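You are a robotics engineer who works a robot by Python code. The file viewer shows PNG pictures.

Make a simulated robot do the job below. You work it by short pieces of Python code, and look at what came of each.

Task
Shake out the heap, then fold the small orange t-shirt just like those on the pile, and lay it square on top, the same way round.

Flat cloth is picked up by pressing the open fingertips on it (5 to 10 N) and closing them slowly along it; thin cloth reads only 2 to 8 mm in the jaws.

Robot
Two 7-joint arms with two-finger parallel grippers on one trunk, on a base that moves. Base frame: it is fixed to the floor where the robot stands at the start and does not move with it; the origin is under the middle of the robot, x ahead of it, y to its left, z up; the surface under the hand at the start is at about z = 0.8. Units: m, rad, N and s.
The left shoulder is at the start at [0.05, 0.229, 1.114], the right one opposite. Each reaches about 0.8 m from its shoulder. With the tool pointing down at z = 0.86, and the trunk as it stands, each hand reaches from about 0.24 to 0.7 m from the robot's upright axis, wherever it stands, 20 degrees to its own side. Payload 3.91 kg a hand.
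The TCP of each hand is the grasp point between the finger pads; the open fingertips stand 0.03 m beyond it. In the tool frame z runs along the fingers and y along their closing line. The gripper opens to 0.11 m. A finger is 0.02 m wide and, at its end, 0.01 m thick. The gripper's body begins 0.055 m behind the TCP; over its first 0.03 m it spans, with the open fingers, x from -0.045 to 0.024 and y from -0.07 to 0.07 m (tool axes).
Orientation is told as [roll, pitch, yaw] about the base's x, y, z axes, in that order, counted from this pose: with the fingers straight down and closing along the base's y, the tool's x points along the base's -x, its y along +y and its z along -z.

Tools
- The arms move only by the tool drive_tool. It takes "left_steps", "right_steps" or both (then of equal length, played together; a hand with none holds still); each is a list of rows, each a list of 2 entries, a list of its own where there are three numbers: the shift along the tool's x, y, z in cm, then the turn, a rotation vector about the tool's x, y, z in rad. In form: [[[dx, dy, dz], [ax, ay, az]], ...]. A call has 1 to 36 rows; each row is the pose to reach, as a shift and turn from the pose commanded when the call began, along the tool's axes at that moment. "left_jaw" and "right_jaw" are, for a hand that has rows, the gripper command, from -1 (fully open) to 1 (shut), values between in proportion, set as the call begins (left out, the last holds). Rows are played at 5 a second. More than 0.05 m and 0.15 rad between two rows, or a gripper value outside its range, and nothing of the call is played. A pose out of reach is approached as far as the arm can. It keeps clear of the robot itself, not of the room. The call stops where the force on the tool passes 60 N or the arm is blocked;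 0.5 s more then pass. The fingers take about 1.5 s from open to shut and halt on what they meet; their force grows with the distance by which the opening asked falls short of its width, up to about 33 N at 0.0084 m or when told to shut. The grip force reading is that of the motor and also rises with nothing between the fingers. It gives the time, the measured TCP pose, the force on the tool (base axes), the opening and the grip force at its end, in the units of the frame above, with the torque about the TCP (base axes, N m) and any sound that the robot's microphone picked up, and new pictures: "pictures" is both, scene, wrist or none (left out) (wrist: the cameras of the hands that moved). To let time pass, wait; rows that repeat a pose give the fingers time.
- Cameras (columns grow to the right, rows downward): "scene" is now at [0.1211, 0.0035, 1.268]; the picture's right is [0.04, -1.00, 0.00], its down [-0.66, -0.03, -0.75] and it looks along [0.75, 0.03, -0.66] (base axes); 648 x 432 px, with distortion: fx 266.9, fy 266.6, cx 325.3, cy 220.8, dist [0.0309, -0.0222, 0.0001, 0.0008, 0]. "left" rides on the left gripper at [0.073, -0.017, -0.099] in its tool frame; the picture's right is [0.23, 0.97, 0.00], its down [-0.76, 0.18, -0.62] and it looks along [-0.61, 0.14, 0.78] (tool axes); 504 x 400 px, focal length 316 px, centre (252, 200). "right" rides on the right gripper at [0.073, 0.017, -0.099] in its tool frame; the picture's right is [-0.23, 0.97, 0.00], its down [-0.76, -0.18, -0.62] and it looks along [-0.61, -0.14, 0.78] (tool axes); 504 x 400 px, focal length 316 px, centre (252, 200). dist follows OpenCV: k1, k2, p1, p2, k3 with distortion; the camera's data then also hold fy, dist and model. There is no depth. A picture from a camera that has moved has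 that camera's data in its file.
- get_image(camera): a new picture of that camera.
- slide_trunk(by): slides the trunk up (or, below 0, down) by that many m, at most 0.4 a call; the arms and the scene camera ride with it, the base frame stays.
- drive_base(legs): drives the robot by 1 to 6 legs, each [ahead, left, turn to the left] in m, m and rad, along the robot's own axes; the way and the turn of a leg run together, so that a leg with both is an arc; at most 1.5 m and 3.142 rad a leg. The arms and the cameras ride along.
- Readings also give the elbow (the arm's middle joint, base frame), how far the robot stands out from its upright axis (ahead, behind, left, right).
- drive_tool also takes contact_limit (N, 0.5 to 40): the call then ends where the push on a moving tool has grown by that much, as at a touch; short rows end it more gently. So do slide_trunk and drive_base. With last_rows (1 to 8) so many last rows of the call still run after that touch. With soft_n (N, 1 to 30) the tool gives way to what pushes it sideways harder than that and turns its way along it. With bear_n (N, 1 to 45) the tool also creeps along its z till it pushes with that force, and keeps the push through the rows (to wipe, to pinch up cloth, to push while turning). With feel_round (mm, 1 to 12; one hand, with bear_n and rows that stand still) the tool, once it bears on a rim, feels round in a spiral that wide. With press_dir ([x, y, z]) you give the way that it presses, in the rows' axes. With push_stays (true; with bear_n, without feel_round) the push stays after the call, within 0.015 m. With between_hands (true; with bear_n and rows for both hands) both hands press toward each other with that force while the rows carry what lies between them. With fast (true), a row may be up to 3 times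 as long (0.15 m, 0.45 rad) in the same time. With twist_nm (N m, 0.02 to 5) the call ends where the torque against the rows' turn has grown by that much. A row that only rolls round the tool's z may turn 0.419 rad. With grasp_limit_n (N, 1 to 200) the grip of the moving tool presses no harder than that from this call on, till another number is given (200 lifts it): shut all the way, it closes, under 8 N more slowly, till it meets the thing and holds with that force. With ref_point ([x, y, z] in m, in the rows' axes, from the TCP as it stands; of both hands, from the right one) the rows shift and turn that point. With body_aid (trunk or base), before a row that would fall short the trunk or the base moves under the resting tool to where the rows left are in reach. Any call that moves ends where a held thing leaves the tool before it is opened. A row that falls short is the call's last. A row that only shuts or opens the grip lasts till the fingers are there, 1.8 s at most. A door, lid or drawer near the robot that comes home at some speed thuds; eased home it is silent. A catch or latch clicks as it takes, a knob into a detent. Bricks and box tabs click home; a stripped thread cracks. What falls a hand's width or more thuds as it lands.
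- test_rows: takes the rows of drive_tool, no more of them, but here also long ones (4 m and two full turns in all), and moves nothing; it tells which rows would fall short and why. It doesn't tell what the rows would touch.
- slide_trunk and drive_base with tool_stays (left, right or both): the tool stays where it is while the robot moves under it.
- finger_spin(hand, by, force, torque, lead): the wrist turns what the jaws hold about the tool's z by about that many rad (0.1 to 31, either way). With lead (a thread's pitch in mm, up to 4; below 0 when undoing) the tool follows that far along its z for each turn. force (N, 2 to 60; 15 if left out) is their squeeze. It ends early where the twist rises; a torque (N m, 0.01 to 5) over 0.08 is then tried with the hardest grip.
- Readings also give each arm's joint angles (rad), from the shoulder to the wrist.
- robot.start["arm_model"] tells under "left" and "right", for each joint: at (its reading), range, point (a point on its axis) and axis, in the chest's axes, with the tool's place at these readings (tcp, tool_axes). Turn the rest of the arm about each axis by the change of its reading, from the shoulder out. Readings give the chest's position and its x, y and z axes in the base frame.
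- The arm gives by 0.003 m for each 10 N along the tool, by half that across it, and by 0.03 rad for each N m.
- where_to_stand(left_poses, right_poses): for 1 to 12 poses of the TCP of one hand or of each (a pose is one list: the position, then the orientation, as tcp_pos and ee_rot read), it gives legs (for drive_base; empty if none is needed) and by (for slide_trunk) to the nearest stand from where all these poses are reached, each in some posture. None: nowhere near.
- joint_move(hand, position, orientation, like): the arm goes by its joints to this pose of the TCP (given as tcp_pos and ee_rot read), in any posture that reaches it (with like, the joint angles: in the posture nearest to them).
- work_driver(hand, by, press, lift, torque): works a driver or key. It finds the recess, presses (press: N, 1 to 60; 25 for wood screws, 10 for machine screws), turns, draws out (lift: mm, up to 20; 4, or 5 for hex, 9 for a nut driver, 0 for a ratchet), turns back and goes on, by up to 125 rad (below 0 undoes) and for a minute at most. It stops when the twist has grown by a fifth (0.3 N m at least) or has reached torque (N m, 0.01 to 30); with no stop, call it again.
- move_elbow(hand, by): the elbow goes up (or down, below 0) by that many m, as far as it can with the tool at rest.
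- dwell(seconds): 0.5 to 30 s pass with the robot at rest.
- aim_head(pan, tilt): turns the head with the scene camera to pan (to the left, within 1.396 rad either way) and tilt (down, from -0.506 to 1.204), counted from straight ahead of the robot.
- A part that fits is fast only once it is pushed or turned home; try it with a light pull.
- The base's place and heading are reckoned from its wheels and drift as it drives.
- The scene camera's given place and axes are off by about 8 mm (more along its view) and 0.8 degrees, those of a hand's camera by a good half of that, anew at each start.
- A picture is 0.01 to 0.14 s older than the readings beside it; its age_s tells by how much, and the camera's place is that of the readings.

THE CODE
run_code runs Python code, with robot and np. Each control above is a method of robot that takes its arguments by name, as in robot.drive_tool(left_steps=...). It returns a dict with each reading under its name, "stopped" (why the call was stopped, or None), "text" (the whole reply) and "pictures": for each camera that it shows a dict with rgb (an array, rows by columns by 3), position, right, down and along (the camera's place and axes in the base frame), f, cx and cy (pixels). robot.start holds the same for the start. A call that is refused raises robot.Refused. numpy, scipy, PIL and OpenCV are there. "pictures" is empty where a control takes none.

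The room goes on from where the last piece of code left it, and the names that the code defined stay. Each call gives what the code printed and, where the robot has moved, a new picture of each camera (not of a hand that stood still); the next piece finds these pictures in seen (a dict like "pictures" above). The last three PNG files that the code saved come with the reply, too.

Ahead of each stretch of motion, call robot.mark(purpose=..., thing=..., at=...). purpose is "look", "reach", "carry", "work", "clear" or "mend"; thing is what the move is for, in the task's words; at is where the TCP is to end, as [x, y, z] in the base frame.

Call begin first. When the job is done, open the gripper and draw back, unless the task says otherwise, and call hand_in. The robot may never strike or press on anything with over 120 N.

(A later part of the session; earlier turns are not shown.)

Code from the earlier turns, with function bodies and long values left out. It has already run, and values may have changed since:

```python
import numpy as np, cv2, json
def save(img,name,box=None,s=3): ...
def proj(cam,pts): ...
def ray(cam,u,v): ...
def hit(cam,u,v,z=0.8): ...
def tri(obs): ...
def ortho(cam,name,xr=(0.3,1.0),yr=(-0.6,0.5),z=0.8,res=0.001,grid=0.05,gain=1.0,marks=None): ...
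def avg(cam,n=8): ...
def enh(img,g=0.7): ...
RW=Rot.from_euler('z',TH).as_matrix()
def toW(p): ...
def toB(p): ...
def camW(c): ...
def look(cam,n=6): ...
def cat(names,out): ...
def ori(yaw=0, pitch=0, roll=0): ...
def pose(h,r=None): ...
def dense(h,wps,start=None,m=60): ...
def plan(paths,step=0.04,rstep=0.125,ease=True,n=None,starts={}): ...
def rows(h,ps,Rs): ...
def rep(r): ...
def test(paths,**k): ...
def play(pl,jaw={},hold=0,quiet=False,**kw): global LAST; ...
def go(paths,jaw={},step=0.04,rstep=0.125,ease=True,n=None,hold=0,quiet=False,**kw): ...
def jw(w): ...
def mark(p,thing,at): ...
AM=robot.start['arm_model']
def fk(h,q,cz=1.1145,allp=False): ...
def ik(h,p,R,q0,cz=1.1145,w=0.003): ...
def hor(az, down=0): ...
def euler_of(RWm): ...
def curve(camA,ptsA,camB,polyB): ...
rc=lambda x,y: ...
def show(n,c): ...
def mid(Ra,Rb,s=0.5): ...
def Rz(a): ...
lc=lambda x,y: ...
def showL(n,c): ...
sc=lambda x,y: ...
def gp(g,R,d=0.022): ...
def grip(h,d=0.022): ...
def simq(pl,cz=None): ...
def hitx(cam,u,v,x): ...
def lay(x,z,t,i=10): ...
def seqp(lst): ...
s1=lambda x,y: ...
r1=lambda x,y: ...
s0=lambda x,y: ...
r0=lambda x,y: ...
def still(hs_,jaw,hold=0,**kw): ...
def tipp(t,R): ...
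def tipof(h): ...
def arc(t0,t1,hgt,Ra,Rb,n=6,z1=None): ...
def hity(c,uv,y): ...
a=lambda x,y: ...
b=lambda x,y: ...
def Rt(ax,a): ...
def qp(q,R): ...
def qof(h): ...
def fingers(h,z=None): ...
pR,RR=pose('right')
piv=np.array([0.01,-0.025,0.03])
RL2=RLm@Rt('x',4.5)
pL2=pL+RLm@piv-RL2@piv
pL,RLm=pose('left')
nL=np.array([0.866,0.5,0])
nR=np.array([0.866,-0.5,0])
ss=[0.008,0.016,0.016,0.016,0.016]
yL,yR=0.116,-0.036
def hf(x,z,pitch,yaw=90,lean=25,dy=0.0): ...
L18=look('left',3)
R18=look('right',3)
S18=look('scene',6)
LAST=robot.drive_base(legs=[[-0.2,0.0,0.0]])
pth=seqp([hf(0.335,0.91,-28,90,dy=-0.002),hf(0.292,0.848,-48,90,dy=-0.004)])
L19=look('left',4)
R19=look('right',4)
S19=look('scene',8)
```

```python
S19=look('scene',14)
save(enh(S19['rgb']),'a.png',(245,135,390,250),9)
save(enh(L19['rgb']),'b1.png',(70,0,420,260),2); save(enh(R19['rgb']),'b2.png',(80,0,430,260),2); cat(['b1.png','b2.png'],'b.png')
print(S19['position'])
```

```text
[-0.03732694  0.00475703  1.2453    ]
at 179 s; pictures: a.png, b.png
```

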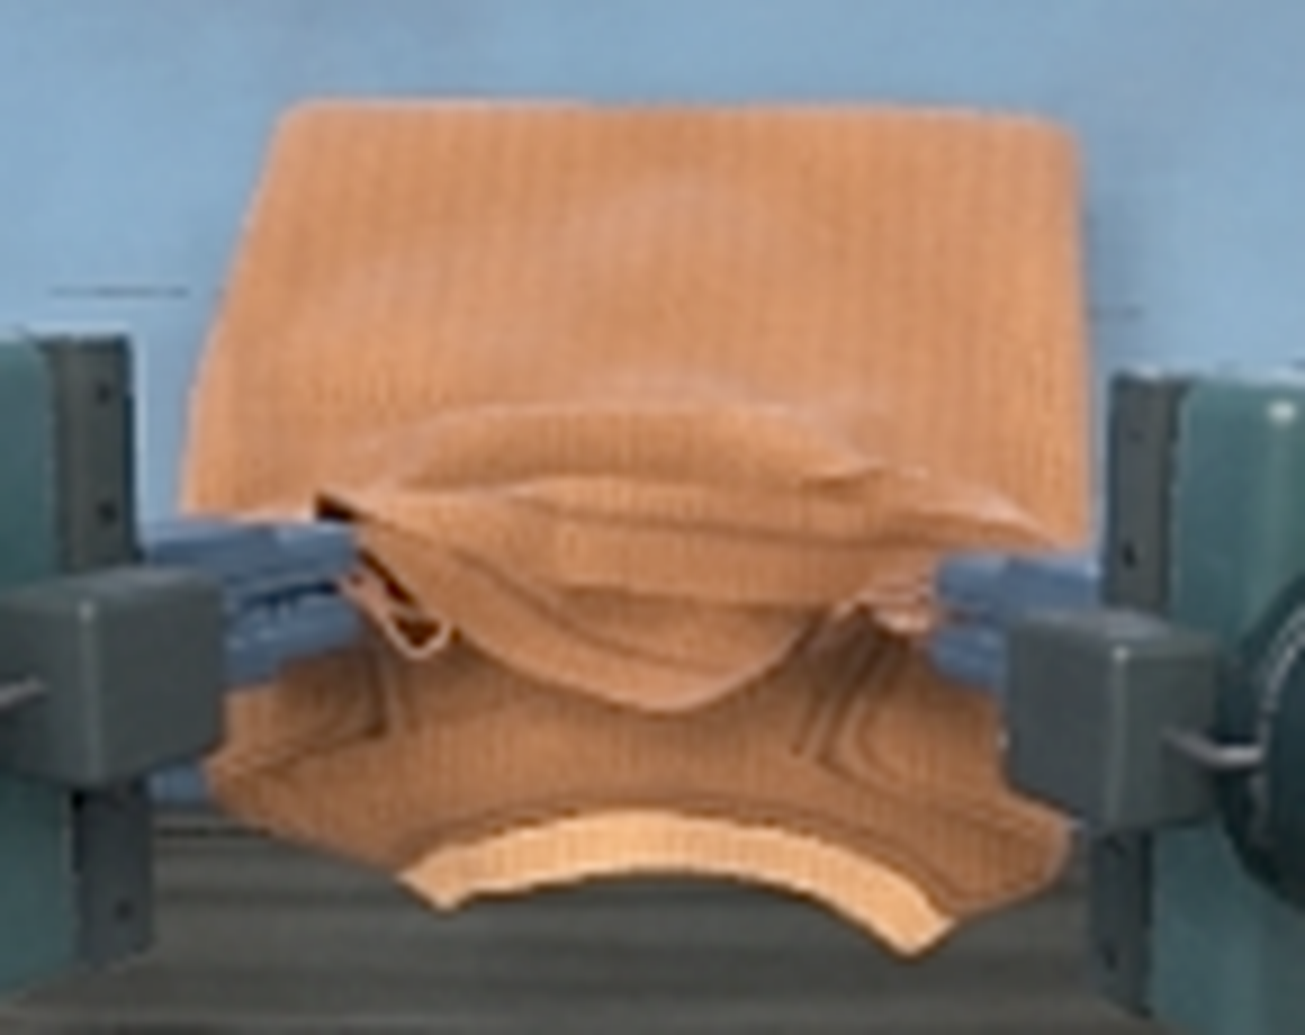

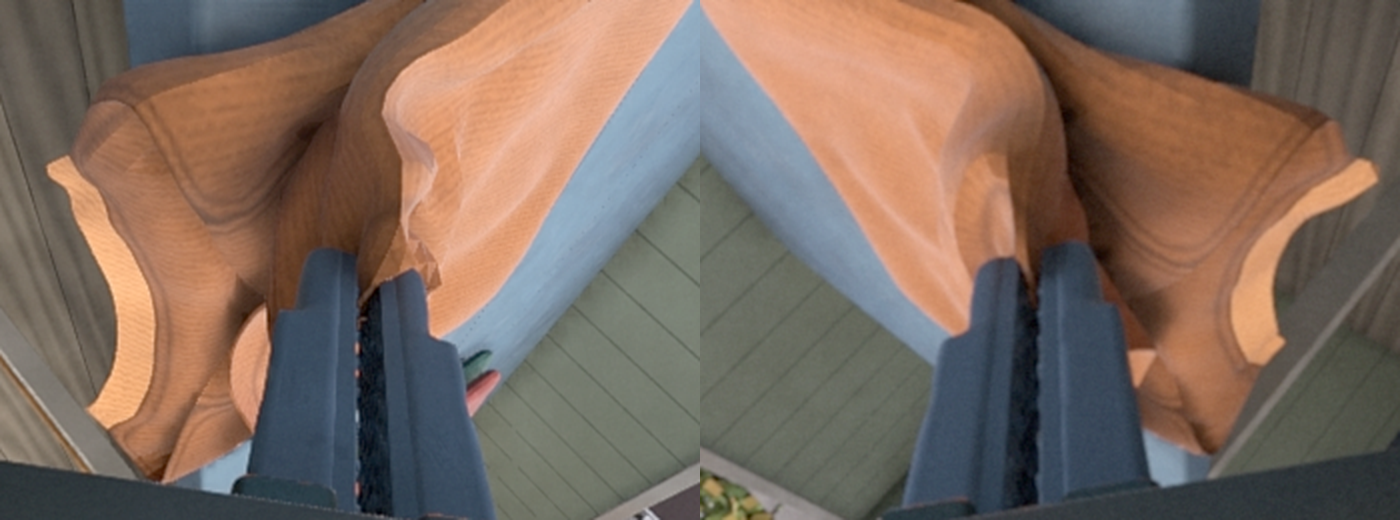

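```python
s=lambda x,y:(S19,245+x/9-0.5,135+y/9-0.5); l=lambda x,y:(L19,70+x/2-0.5,y/2-0.5); rr=lambda x,y:(R19,80+(x-700)/2-0.5,y/2-0.5)
for n,o in dict(shL=[s(205,772),l(75,150)],shR=[s(1068,828),rr(1340,128)],colL=[s(445,908),l(48,168),rr(1283,345)],colR=[s(910,955),rr(1378,178),l(88,412)]).items():
    t=tri(o); print(n,t[0].round(4),np.round(t[1],4))
print('edge',[hit(L19,*l(124,3)[1:]).round(3),hit(L19,*l(130,55)[1:]).round(3),hit(R19,*rr(1262,3)[1:]).round(3),hit(R19,*rr(1253,85)[1:]).round(3),hit(S19,*s(180,800)[1:]).round(3)])
print('fold',[hit(S19,*s(x,y)[1:],z=0.828).round(3) for x,y in[(300,103),(660,104),(1060,118)]])
print(qof('left'),qof('right'))
```

```text
shL [0.2583 0.1339 0.8144] [0.0084 0.0084]
shR [ 0.257  -0.0587  0.8066] [0.0084 0.0084]
colL [0.2643 0.0853 0.7645] [0.0021 0.0029 0.0009]
colR [ 0.2474 -0.0251  0.7766] [0.0031 0.0015 0.0038]
edge [array([0.27, 0.15, 0.8 ]), array([0.27 , 0.141, 0.8  ]), array([ 0.27 , -0.077,  0.8  ]), array([ 0.27 , -0.061,  0.8  ]), array([0.271, 0.142, 0.8  ])]
fold [array([0.479, 0.141, 0.828]), array([0.483, 0.045, 0.828]), array([ 0.482, -0.061,  0.828])]
[0.29399613 0.11218867 0.84820736] [ 0.2904495  -0.03992968  0.84714345]
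at 179 s; pictures: none, as the robot has not moved
```

```python
pth=seqp([hf(0.275,0.829,-58,90,dy=-0.003)])
test(pth,step=0.012,rstep=0.08); go(pth,step=0.012,rstep=0.08,quiet=True)
mark('clear','hem of the orange t-shirt',(0.19,0.15,0.82))
still(['left','right'],{'left':jw(0.018),'right':jw(0.018)},quiet=True)
def sw(x,yl,yr,z,pitch=-88,lean=25):
    RL_=Rt('y',pitch)@ori(-90)@Rt('y',-lean); RR_=Rt('y',pitch)@ori(90)@Rt('y',-lean)
    return {'left':tipp((x,yl,z),RL_),'right':tipp((x,yr,z),RR_)}
pth=seqp([sw(0.245,0.122,-0.048,0.848,-60),sw(0.225,0.134,-0.059,0.83,-75)])
test(pth,step=0.02,rstep=0.1)
test(seqp([sw(0.245,0.122,-0.048,0.848,-60),sw(0.225,0.134,-0.059,0.83,-75),sw(0.225,0.134,-0.059,0.805,-88),sw(0.278,0.112,-0.037,0.805,-88)]),step=0.02,rstep=0.1)
go(pth,step=0.02,rstep=0.1)
L20=look('left',4); R20=look('right',4); S20=look('scene',12)
save(enh(S20['rgb']),'a.png',(245,135,390,250),9)
save(enh(L20['rgb']),'b1.png',(70,0,420,260),2); save(enh(R20['rgb']),'b2.png',(80,0,430,260),2); cat(['b1.png','b2.png'],'b.png')
```

```text
5 rows: every row is in reach
7 rows: every row is in reach
12 rows: every row is in reach
t 183.3 stopped: None
  left [0.1982 0.1467 0.8368] z [ 0.88 -0.42 -0.23] y [0.26 0.   0.97] F [-0.2  0.7  0.4] w 0.0183 g 0.1 q [ 0.58  1.14 -1.66  2.38 -0.97 -0.96  0.33] el [-0.01  0.5   0.99]
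  right [ 0.1979 -0.0712  0.8366] z [ 0.88  0.42 -0.24] y [-0.26 -0.01 -0.97] F [0.2 0.1 0.4] w 0.0183 g 0.2 q [ 0.8   0.82 -1.88  2.34 -0.81 -1.23  0.21] el [ 0.06 -0.44  0.95]
   ["left joints allow a turn about the tool's z of: [3.665, -2.793]", "right joints allow a turn about the tool's z of: [4.014, -3.665]"]
   chest z 1.1119
at 183 s; pictures: scene, right, left, a.png, b.png
```

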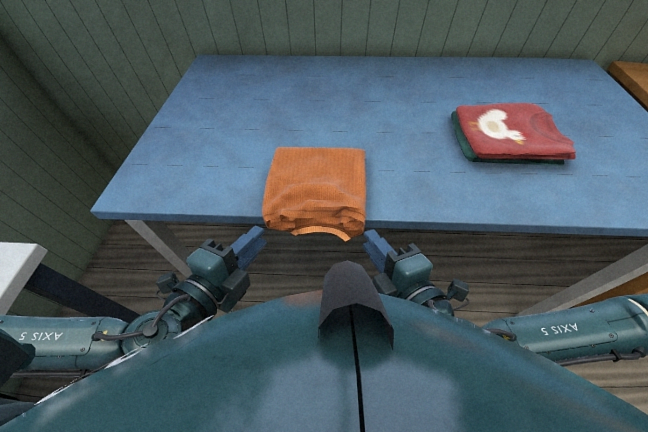

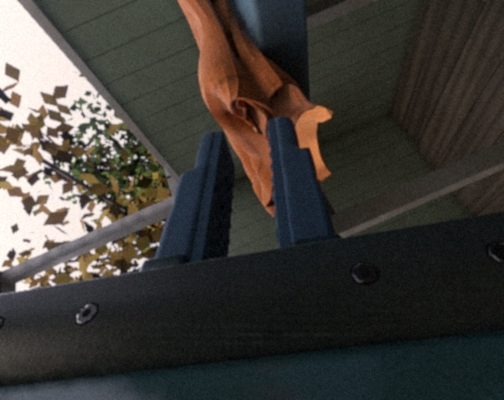

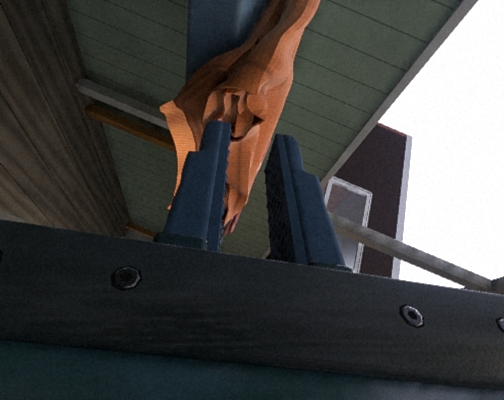

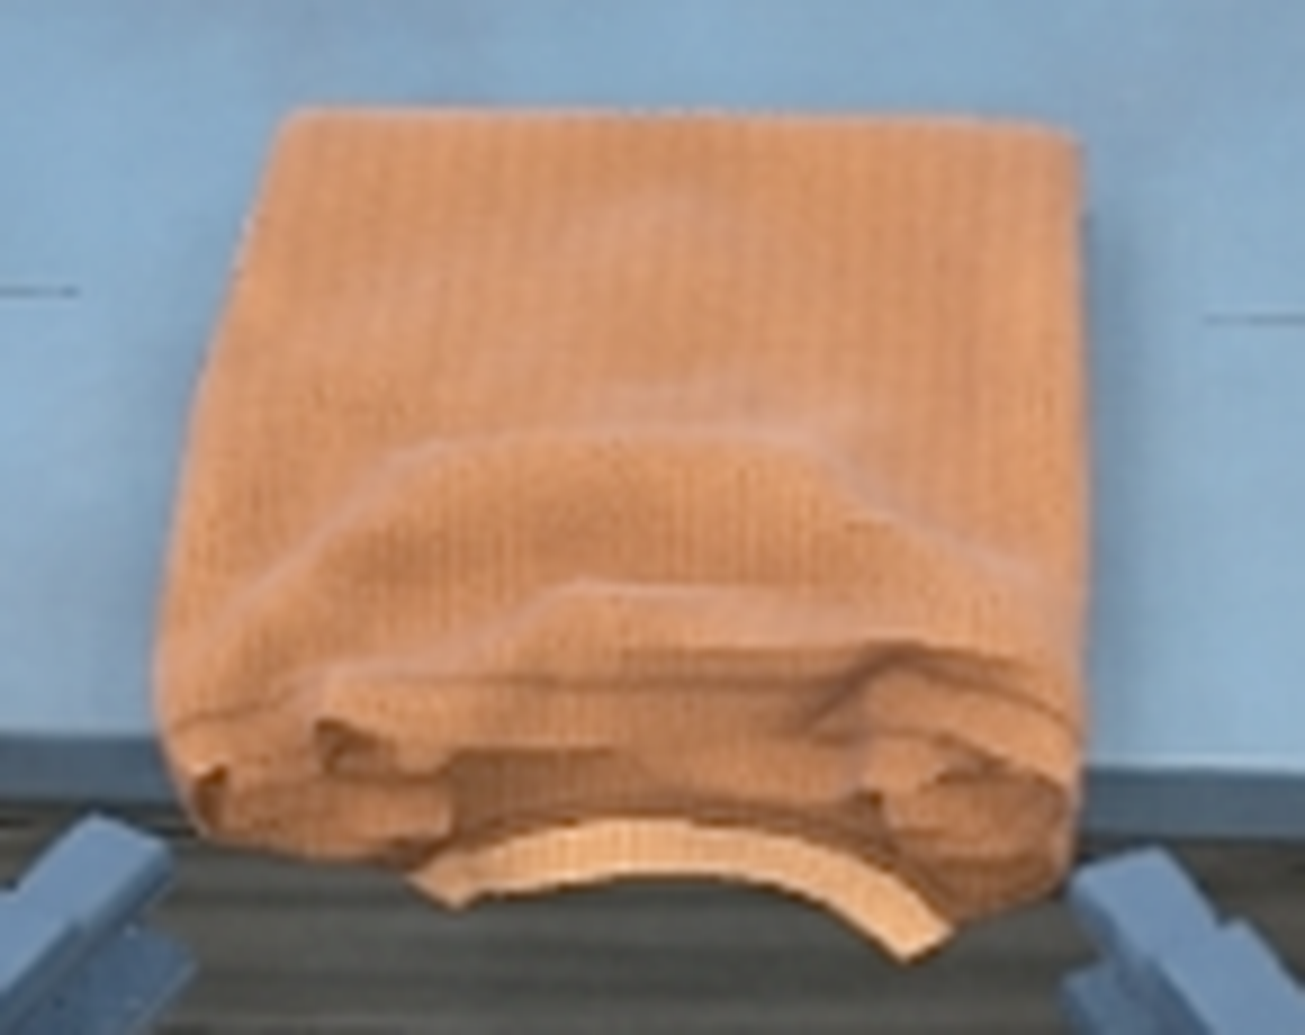

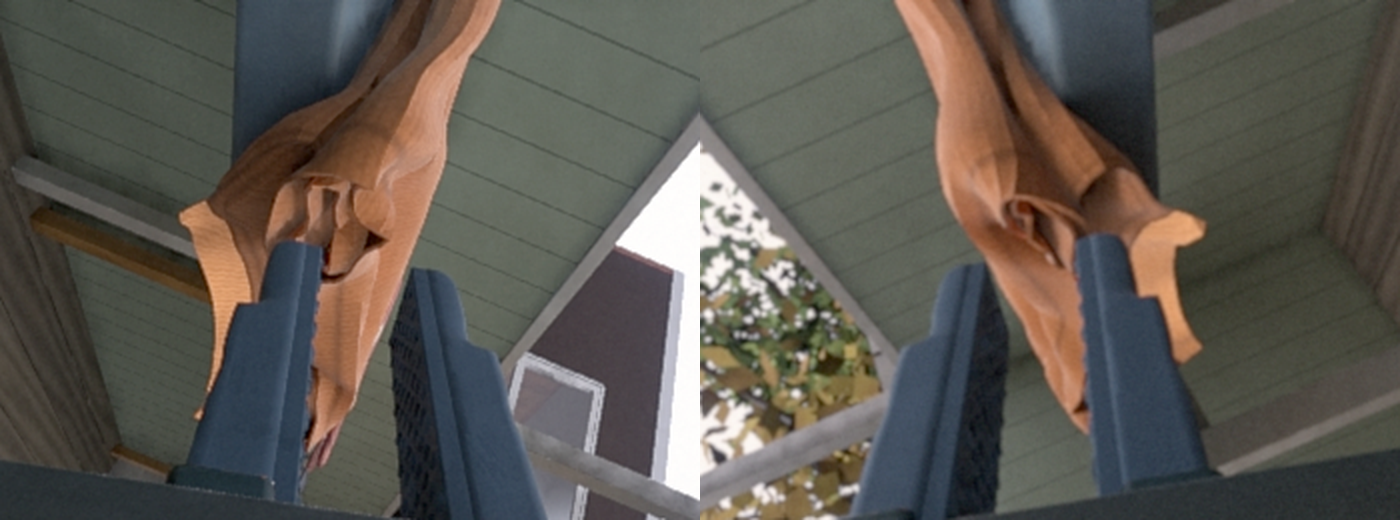

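```python
s=lambda x,y:(S20,245+x/9-0.5,135+y/9-0.5); l=lambda x,y:(L20,70+x/2-0.5,y/2-0.5); rr=lambda x,y:(R20,80+(x-700)/2-0.5,y/2-0.5)
for n,o in dict(hemL=[s(195,778),l(325,180)],hemL2=[s(222,768),l(372,190)],hemL3=[s(318,722),l(385,240)],hemR=[s(1075,800),rr(1035,200)],hemR2=[s(1000,770),rr(1013,203)],shR=[s(1072,850),rr(1125,170)],shL=[s(205,830),l(262,150)],colL=[s(455,908),l(180,218),rr(1190,358)],colR=[s(908,962),rr(1205,228),l(197,415)]).items():
    t=tri(o); print(n,t[0].round(4),np.round(t[1],4))
print('edge top',hit(S20,*s(100,735)[1:]).round(4),hit(S20,*s(1200,772)[1:]).round(4))
for c,uvs in((L20,[l(238,20),l(233,150)]),(R20,[rr(1153,20),rr(1160,180)])):
    for o in uvs: print(' lower edge',hit(*o,z=0.775).round(4),hitx(*o,0.285).round(4))
ortho(S20,'a.png',(0.2,0.72),(-0.6,0.2),z=0.835,res=0.0006,gain=1.3,grid=0.02)
```

```text
hemL [0.2649 0.1336 0.8096] [0.0055 0.0055]
hemL2 [0.2671 0.129  0.8184] [0.0002 0.0002]
hemL3 [0.2736 0.1071 0.8265] [0.0012 0.0012]
hemR [ 0.2623 -0.056   0.8219] [0.0021 0.0021]
hemR2 [ 0.2725 -0.0426  0.8242] [0.0025 0.0025]
shR [ 0.2619 -0.0566  0.7987] [0.005 0.005]
shL [0.2637 0.1349 0.7915] [0.0049 0.0049]
colL [0.2673 0.084  0.7657] [0.0015 0.0058 0.0064]
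colR [ 0.2502 -0.0253  0.7741] [0.0014 0.0024 0.0032]
edge top [0.2886 0.1642 0.8   ] [ 0.2891 -0.0893  0.8   ]
 lower edge [0.2732 0.1551 0.775 ] [0.285  0.1464 0.7697]
 lower edge [0.2726 0.1158 0.775 ] [0.285  0.1031 0.7694]
 lower edge [ 0.2845 -0.0723  0.775 ] [ 0.285  -0.072   0.7748]
 lower edge [ 0.2855 -0.0157  0.775 ] [ 0.285  -0.0162  0.7752]
at 183 s; pictures: a.png
```

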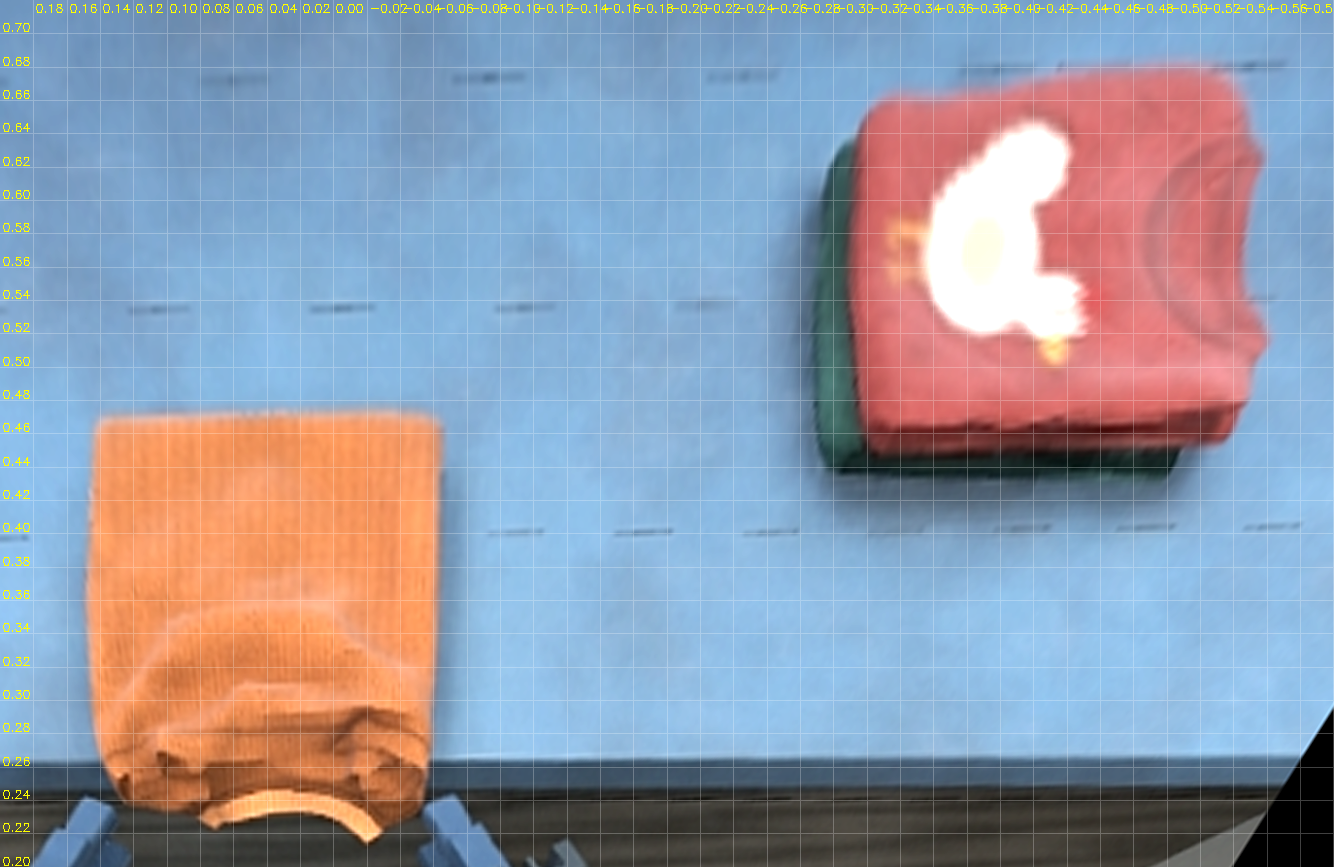

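```python
def place(y,z,pitch,xc=0.545,half=0.08,leanL=0,leanR=20,rot=0.0):
    RL_=Rz(-90+rot)@Rt('y',pitch)@ori(-90)@Rt('y',-leanL); RR_=Rz(-90+rot)@Rt('y',pitch)@ori(90)@Rt('y',-leanR)
    d=Rz(rot)@np.array([half,0,0]); c=np.array([xc,y,z])
    return {'left':tipp(c+d,RL_),'right':tipp(c-d,RR_)}
print(place(-0.487,0.868,-45)['left'][1][:,2])
def segd(a,b,p):
    t=np.clip((p-a)@(b-a)/((b-a)@(b-a)),0,1); return np.linalg.norm(a+t*(b-a)-p)
```

```text
[ 1.57009246e-16 -7.07106781e-01 -7.07106781e-01]
at 183 s; pictures: none, as the robot has not moved
```

```python
def toR(p,R,st):
    Q=Rz(st[2]); return Q.T@(p-np.array([st[0],st[1],0])),Q.T@R
q0={'left':np.array([1.8,0.5,-1.6,1.3,1.7,-1.4,-0.8]),'right':np.array([1.8,0.7,-1.7,1.8,1.7,-1.4,0.4])}
def evalstand(st,poses,cz=1.112,v=False):
    worst=dict(reach=0,err=0,clear=9,lim=9,chest=9); q=dict(q0)
    for w in poses:
        pts={}
        for h in('left','right'):
            p,R=toR(*w[h],st); q[h],e1,e2=ik(h,p,R,q[h],cz=cz); pts[h]=fk(h,q[h],cz,True)[2]
            rg=np.array(AM[h]['range']); lim=np.minimum(q[h]-rg[:,0],rg[:,1]-q[h])
            wr=p-R[:,2]*0.19; sh=np.array([0.05,0.229 if h=='left' else -0.229,cz])
            worst['reach']=max(worst['reach'],np.linalg.norm(wr-sh)); worst['err']=max(worst['err'],e1+e2*0.3); worst['lim']=min(worst['lim'],lim.min())
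            if v: print(h,q[h].round(2),wr.round(2),pts[h][3].round(2))
        worst['clear']=min(worst['clear'],segd(pts['left'][3],pts['left'][5],pts['right'][5])); worst['chest']=min(worst['chest'],pts['right'][5][0])
    return {k:round(float(x),3) for k,x in worst.items()}
poses=[place(-0.30,1.08,8),place(-0.40,0.96,28),place(-0.487,0.868,40)]
for st in [(0.03,-0.35,-25),(0.03,-0.42,-25),(0.03,-0.30,-35),(0.03,-0.37,-35),(0.03,-0.25,-45),(0.03,-0.32,-45),(0.06,-0.36,-35),(0.0,-0.35,-35)]:
    print(st,evalstand(st,poses))
```

```text
(0.03, -0.35, -25) {'reach': 0.653, 'err': 0.05, 'clear': 0.165, 'lim': 0.05, 'chest': 0.317}
(0.03, -0.42, -25) {'reach': 0.606, 'err': 0.044, 'clear': 0.176, 'lim': 0.05, 'chest': 0.287}
(0.03, -0.3, -35) {'reach': 0.649, 'err': 0.045, 'clear': 0.174, 'lim': 0.05, 'chest': 0.311}
(0.03, -0.37, -35) {'reach': 0.599, 'err': 0.05, 'clear': 0.193, 'lim': 0.05, 'chest': 0.272}
(0.03, -0.25, -45) {'reach': 0.647, 'err': 0.043, 'clear': 0.181, 'lim': 0.05, 'chest': 0.31}
(0.03, -0.32, -45) {'reach': 0.594, 'err': 0.06, 'clear': 0.203, 'lim': 0.05, 'chest': 0.263}
(0.06, -0.36, -35) {'reach': 0.585, 'err': 0.021, 'clear': 0.21, 'lim': 0.05, 'chest': 0.253}
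(0.0, -0.35, -35) {'reach': 0.634, 'err': 0.052, 'clear': 0.16, 'lim': 0.05, 'chest': 0.305}
at 183 s; pictures: none, as the robot has not moved
```

```python
print(evalstand((0.05,-0.38,-33),poses,v=True))
poses=[place(-0.30,1.07,15,leanL=-5),place(-0.40,0.96,25,leanL=-5),place(-0.487,0.868,30,leanL=-5)]
for cz in(1.112,1.2):
  for st in [(0.05,-0.36,-33),(0.05,-0.42,-25),(0.05,-0.30,-45),(0.05,-0.47,-18)]:
    print(cz,st,evalstand(st,poses,cz))
print(evalstand((0.05,-0.36,-33),poses,v=True))
```

```text
left [ 2.21  1.02 -1.86  1.55  1.83 -1.96 -2.06] [0.46 0.35 1.3 ] [0.2  0.48 1.21]
right [ 2.26 -0.35 -1.57  1.33  1.99 -1.18  1.16] [0.26 0.23 1.28] [ 0.27 -0.1   1.29]
left [ 1.9   0.58 -1.98  1.35  1.74 -1.89 -1.89] [0.55 0.21 1.15] [0.31 0.38 1.19]
right [ 1.91 -0.01 -1.79  1.69  1.78 -0.73  1.19] [0.35 0.09 1.14] [ 0.34 -0.21  1.21]
left [ 1.61  0.09 -2.07  0.71  1.68 -1.92 -2.03] [0.62 0.1  1.04] [0.36 0.24 1.11]
right [ 1.57  0.29 -1.84  1.71  1.81 -0.57  0.8 ] [ 0.42 -0.02  1.03] [ 0.35 -0.3   1.11]
{'reach': 0.586, 'err': 0.036, 'clear': 0.206, 'lim': 0.05, 'chest': 0.259}
1.112 (0.05, -0.36, -33) {'reach': 0.562, 'err': 0.0, 'clear': 0.196, 'lim': 0.05, 'chest': 0.281}
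1.112 (0.05, -0.42, -25) {'reach': 0.553, 'err': 0.008, 'clear': 0.19, 'lim': 0.05, 'chest': 0.28}
1.112 (0.05, -0.3, -45) {'reach': 0.557, 'err': 0.006, 'clear': 0.206, 'lim': 0.05, 'chest': 0.278}
1.112 (0.05, -0.47, -18) {'reach': 0.55, 'err': 0.022, 'clear': 0.185, 'lim': 0.05, 'chest': 0.288}
1.2 (0.05, -0.36, -33) {'reach': 0.577, 'err': 0.0, 'clear': 0.199, 'lim': 0.063, 'chest': 0.281}
1.2 (0.05, -0.42, -25) {'reach': 0.568, 'err': 0.011, 'clear': 0.195, 'lim': 0.05, 'chest': 0.281}
1.2 (0.05, -0.3, -45) {'reach': 0.573, 'err': 0.01, 'clear': 0.205, 'lim': 0.05, 'chest': 0.279}
1.2 (0.05, -0.47, -18) {'reach': 0.566, 'err': 0.024, 'clear': 0.188, 'lim': 0.05, 'chest': 0.29}
left [ 2.18  0.93 -1.89  1.6   1.75 -1.96 -1.99] [0.46 0.31 1.28] [0.22 0.47 1.22]
right [ 2.05 -0.33 -1.46  1.33  1.8  -1.25  1.21] [0.28 0.19 1.27] [ 0.3  -0.11  1.24]
left [ 1.91  0.57 -1.96  1.4   1.69 -1.83 -1.84] [0.54 0.19 1.16] [0.31 0.38 1.19]
right [ 1.76  0.04 -1.64  1.7   1.62 -0.95  1.19] [0.35 0.08 1.15] [ 0.36 -0.22  1.17]
left [ 1.66  0.2  -2.    0.94  1.65 -1.77 -1.9 ] [0.6  0.1  1.06] [0.36 0.27 1.13]
right [ 1.54  0.29 -1.74  1.72  1.58 -0.78  0.93] [ 0.41 -0.01  1.05] [ 0.35 -0.3   1.1 ]
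{'reach': 0.562, 'err': 0.0, 'clear': 0.196, 'lim': 0.05, 'chest': 0.281}
at 183 s; pictures: none, as the robot has not moved
```

```python
YL,YR=0.117,-0.041
mark('reach','open end of the folded orange t-shirt',(0.27,0.125,0.83))
pth=seqp([sw(0.226,0.130,-0.054,0.808,-82,18),sw(0.268,YL+0.003,YR-0.003,0.805,-82,15)])
test(pth,step=0.015,rstep=0.08)
go(pth,jaw={'left':jw(0.08),'right':jw(0.08)},step=0.012,rstep=0.08)
L21=look('left',4); R21=look('right',4); S21=look('scene',6)
save(enh(S21['rgb']),'a.png',(225,135,410,270),6)
save(enh(L21['rgb']),'b1.png',(70,0,420,260),2); save(enh(R21['rgb']),'b2.png',(80,0,430,260),2); cat(['b1.png','b2.png'],'b.png')
print(fingers('left').round(3),fingers('right').round(3))
```

```text
7 rows: every row is in reach
t 185.3 stopped: None
  left [0.2394 0.1272 0.8088] z [ 0.95 -0.27 -0.14] y [0.14 0.   0.99] F [-0.4  0.8  0.4] w 0.0796 g 0.0 q [ 0.56  0.9  -1.63  2.17 -1.   -1.17  0.28] el [0.02 0.46 0.93]
  right [ 0.2406 -0.0515  0.8096] z [ 0.96  0.26 -0.13] y [-0.14  0.   -0.99] F [-0.1 -0.   0.4] w 0.0796 g 0.0 q [ 0.73  0.61 -1.81  2.09 -0.88 -1.38  0.22] el [ 0.08 -0.39  0.91]
   ["left joints allow a turn about the tool's z of: [3.665, -4.712]", "right joints allow a turn about the tool's z of: [3.316, -3.84]"]
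   chest z 1.1108
[[0.26  0.109 0.766]
 [0.265 0.129 0.765]
 [0.271 0.11  0.844]
 [0.276 0.129 0.844]] [[ 0.272 -0.034  0.845]
 [ 0.277 -0.053  0.845]
 [ 0.261 -0.034  0.767]
 [ 0.266 -0.053  0.766]]
at 185 s; pictures: scene, right, left, a.png, b.png
```

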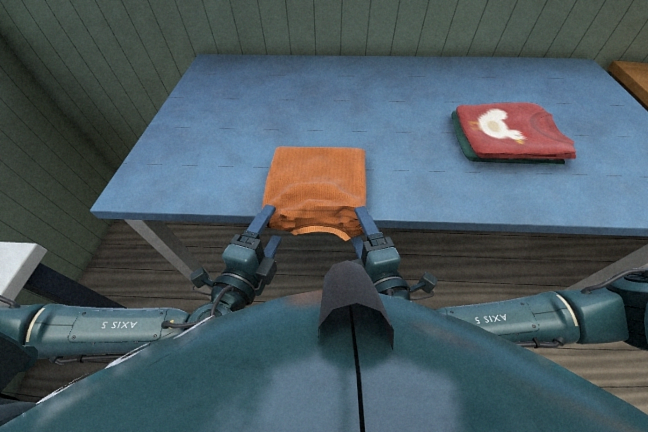

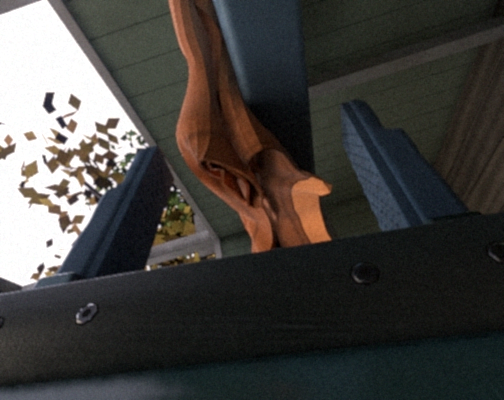

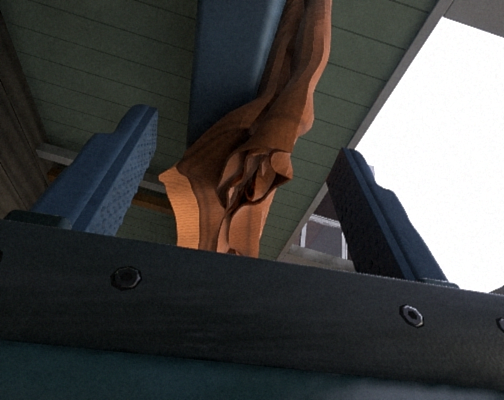

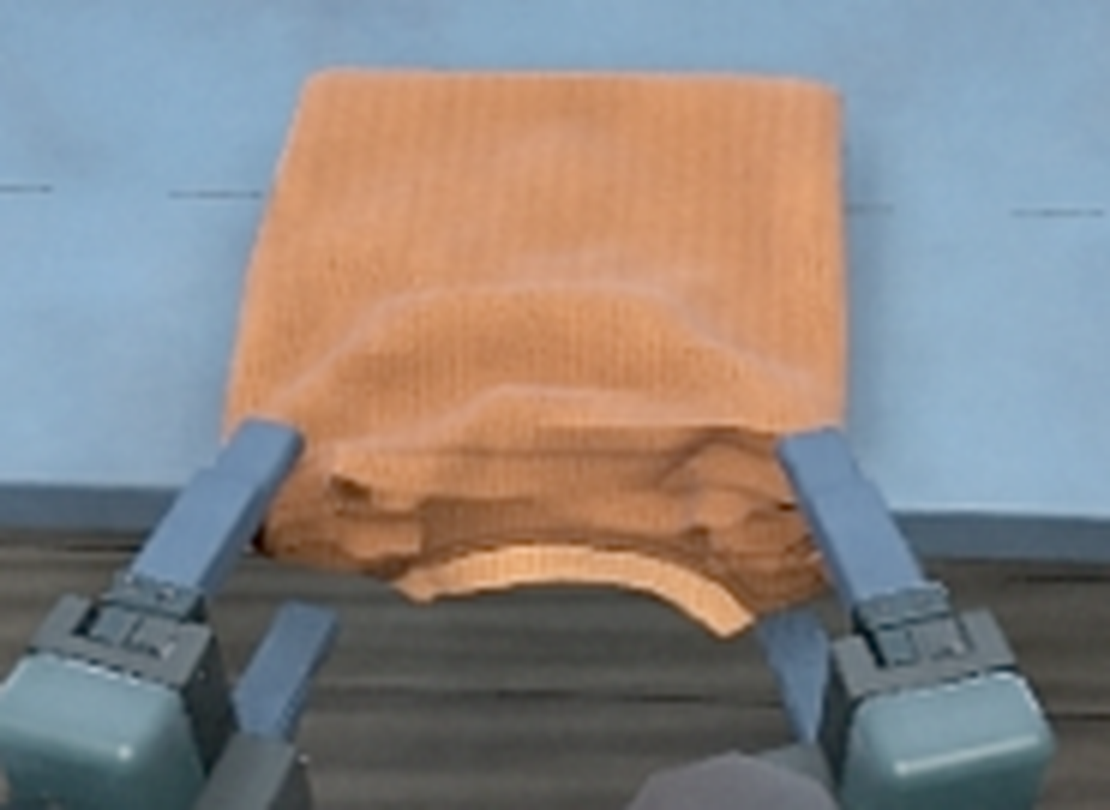

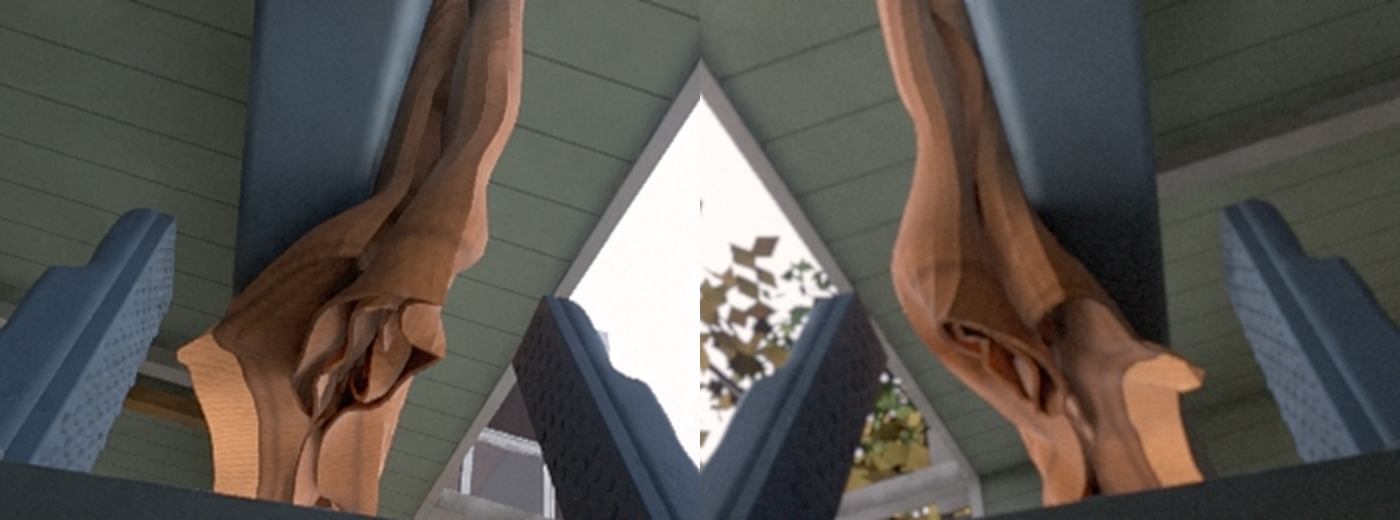

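```python
r=go(seqp([sw(0.281,YL,YR,0.805,-82,15)]),n=3,ease=False,contact_limit=5,quiet=True); print(r['stopped'])
r=go(seqp([sw(0.281,YL,YR,0.837,-82,15)]),jaw={'left':jw(0.042),'right':jw(0.042)},n=4,ease=False,quiet=True); print(r['stopped'])
r=go(seqp([sw(0.299,YL-0.001,YR+0.001,0.837,-82,15)]),n=3,ease=False,contact_limit=5)
L21=look('left',4); R21=look('right',4); S21=look('scene',6)
save(enh(S21['rgb']),'a.png',(225,135,410,270),6)
save(enh(L21['rgb']),'b1.png',(70,0,420,260),2); save(enh(R21['rgb']),'b2.png',(80,0,430,260),2); cat(['b1.png','b2.png'],'b.png')
```

```text
None
None
t 188.9 stopped: None
  left [0.2702 0.124  0.8412] z [ 0.96 -0.26 -0.14] y [0.14 0.   0.99] F [-0.7  0.7  0.7] w 0.0417 g 0.1 q [ 0.62  0.9  -1.55  2.21 -0.85 -1.13  0.19] el [0.03 0.46 0.94]
  right [ 0.2703 -0.0476  0.8407] z [ 0.96  0.26 -0.13] y [-0.13  0.   -0.99] F [-0.2  0.1  0.4] w 0.0417 g 0.1 q [ 0.81  0.61 -1.75  2.12 -0.76 -1.34  0.16] el [ 0.09 -0.39  0.93]
   ["left joints allow a turn about the tool's z of: [3.665, -4.712]", "right joints allow a turn about the tool's z of: [3.665, -3.84]"]
   chest z 1.111
at 189 s; pictures: scene, right, left, a.png, b.png
```

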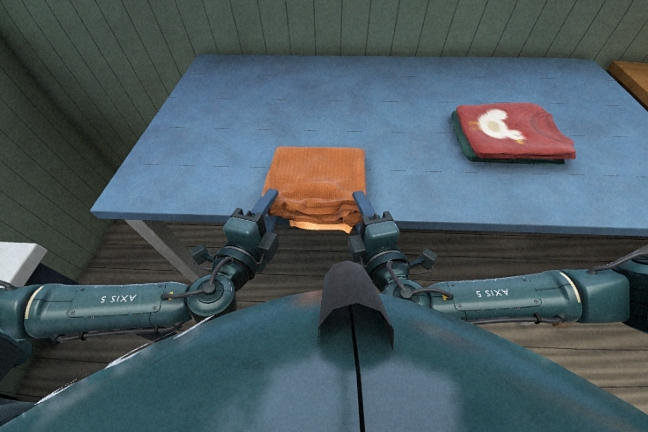

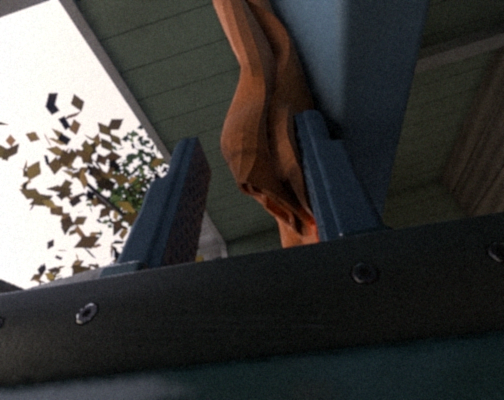

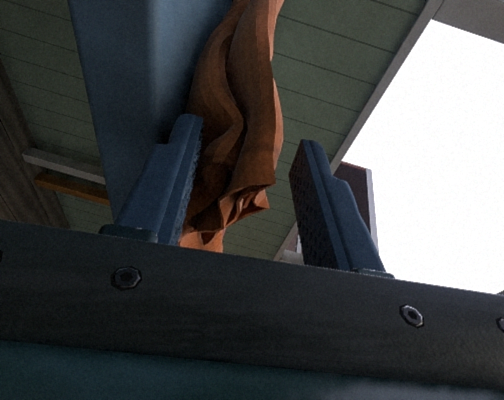

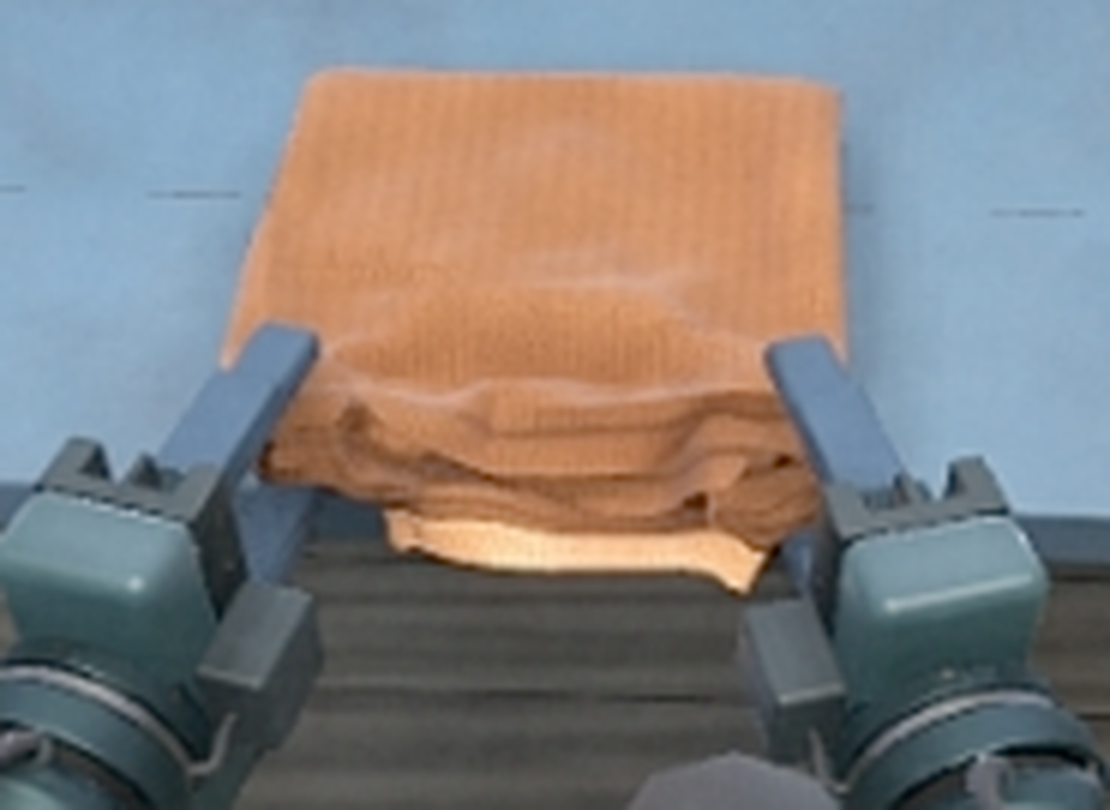

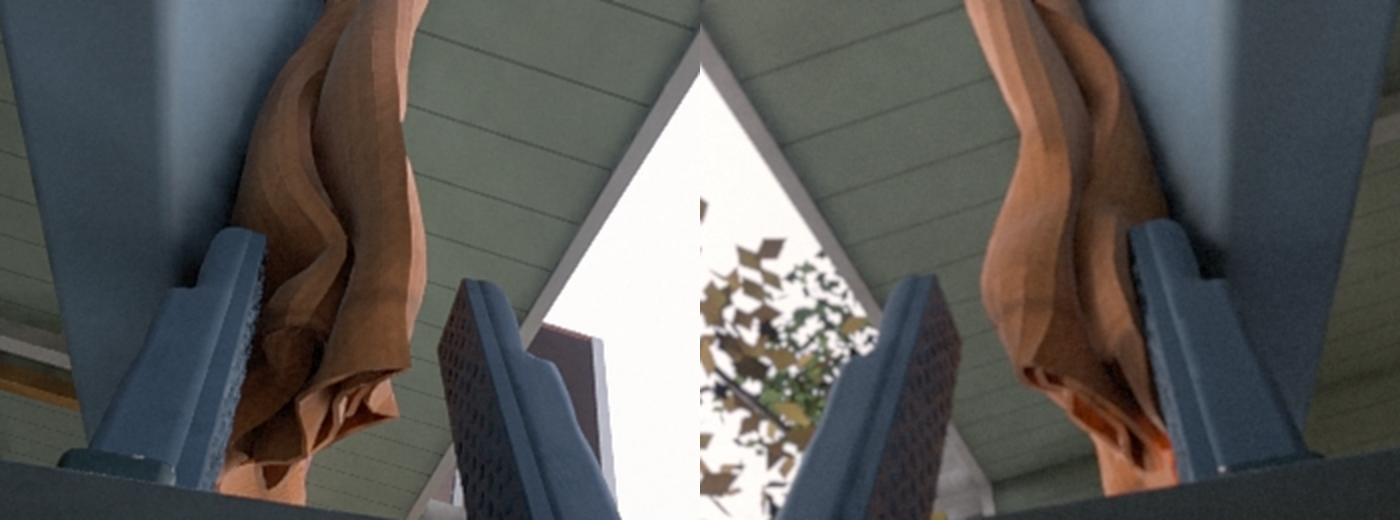

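```python
w=sw(0.300,YL-0.001,YR+0.001,0.826,-82,15)
pl={h:(np.array([(pose(h)[0]+w[h][0])/2,w[h][0],w[h][0],w[h][0],w[h][0]]),np.array([w[h][1]]*5)) for h in w}
r=play(pl,jaw={'left':1,'right':1})
if min(r['left_gripper_width'],r['right_gripper_width'])>0.005:
    mark('carry','folded orange t-shirt, onto the pile',(0.545,-0.49,0.89))
    pth=seqp([sw(0.312,YL,YR,0.865,-72,15),sw(0.345,YL,YR,0.93,-52,15)])
    test(pth,step=0.02,rstep=0.08); go(pth,step=0.02,rstep=0.08)
L21=look('left',4); R21=look('right',4); S21=look('scene',6)
save(enh(S21['rgb']),'a.png',(225,100,410,250),6)
save(enh(L21['rgb']),'b1.png',(70,0,420,260),2); save(enh(R21['rgb']),'b2.png',(80,0,430,260),2); cat(['b1.png','b2.png'],'b.png')
```

```text
t 190.5 stopped: None
  left [0.2714 0.1235 0.8292] z [ 0.96 -0.26 -0.13] y [0.14 0.   0.99] F [-0.7  0.4  0.6] w 0.007 g 32.9 q [ 0.61  0.88 -1.56  2.17 -0.9  -1.12  0.22] el [0.03 0.46 0.94]
  right [ 0.2714 -0.0475  0.8301] z [ 0.96  0.26 -0.13] y [-0.14  0.   -0.99] F [-0.1  0.2  0.3] w 0.007 g 33.1 q [ 0.79  0.61 -1.75  2.08 -0.78 -1.33  0.18] el [ 0.09 -0.39  0.92]
   ["left joints allow a turn about the tool's z of: [3.665, -4.712]", "right joints allow a turn about the tool's z of: [3.665, -3.84]"]
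   chest z 1.111
9 rows: every row is in reach
t 192.7 stopped: None
  left [0.3222 0.1251 0.9486] z [ 0.76 -0.26 -0.59] y [0.61 0.   0.79] F [-0.1  0.5  0.3] w 0.007 g 33.1 q [ 1.13  0.91 -1.3   2.32  0.5  -1.22 -0.24] el [0.1  0.46 1.03]
  right [ 0.3224 -0.0486  0.9478] z [ 0.76  0.26 -0.6 ] y [-0.62 -0.   -0.79] F [-0.   0.1 -0.2] w 0.007 g 33.2 q [ 1.19  0.62 -1.37  2.22  0.44 -1.38 -0.16] el [ 0.15 -0.39  1.02]
   ["left joints allow a turn about the tool's z of: [3.665, -4.363]", "right joints allow a turn about the tool's z of: [3.491, -4.014]"]
   chest z 1.1123
at 197 s; pictures: scene, right, left, a.png, b.png
```

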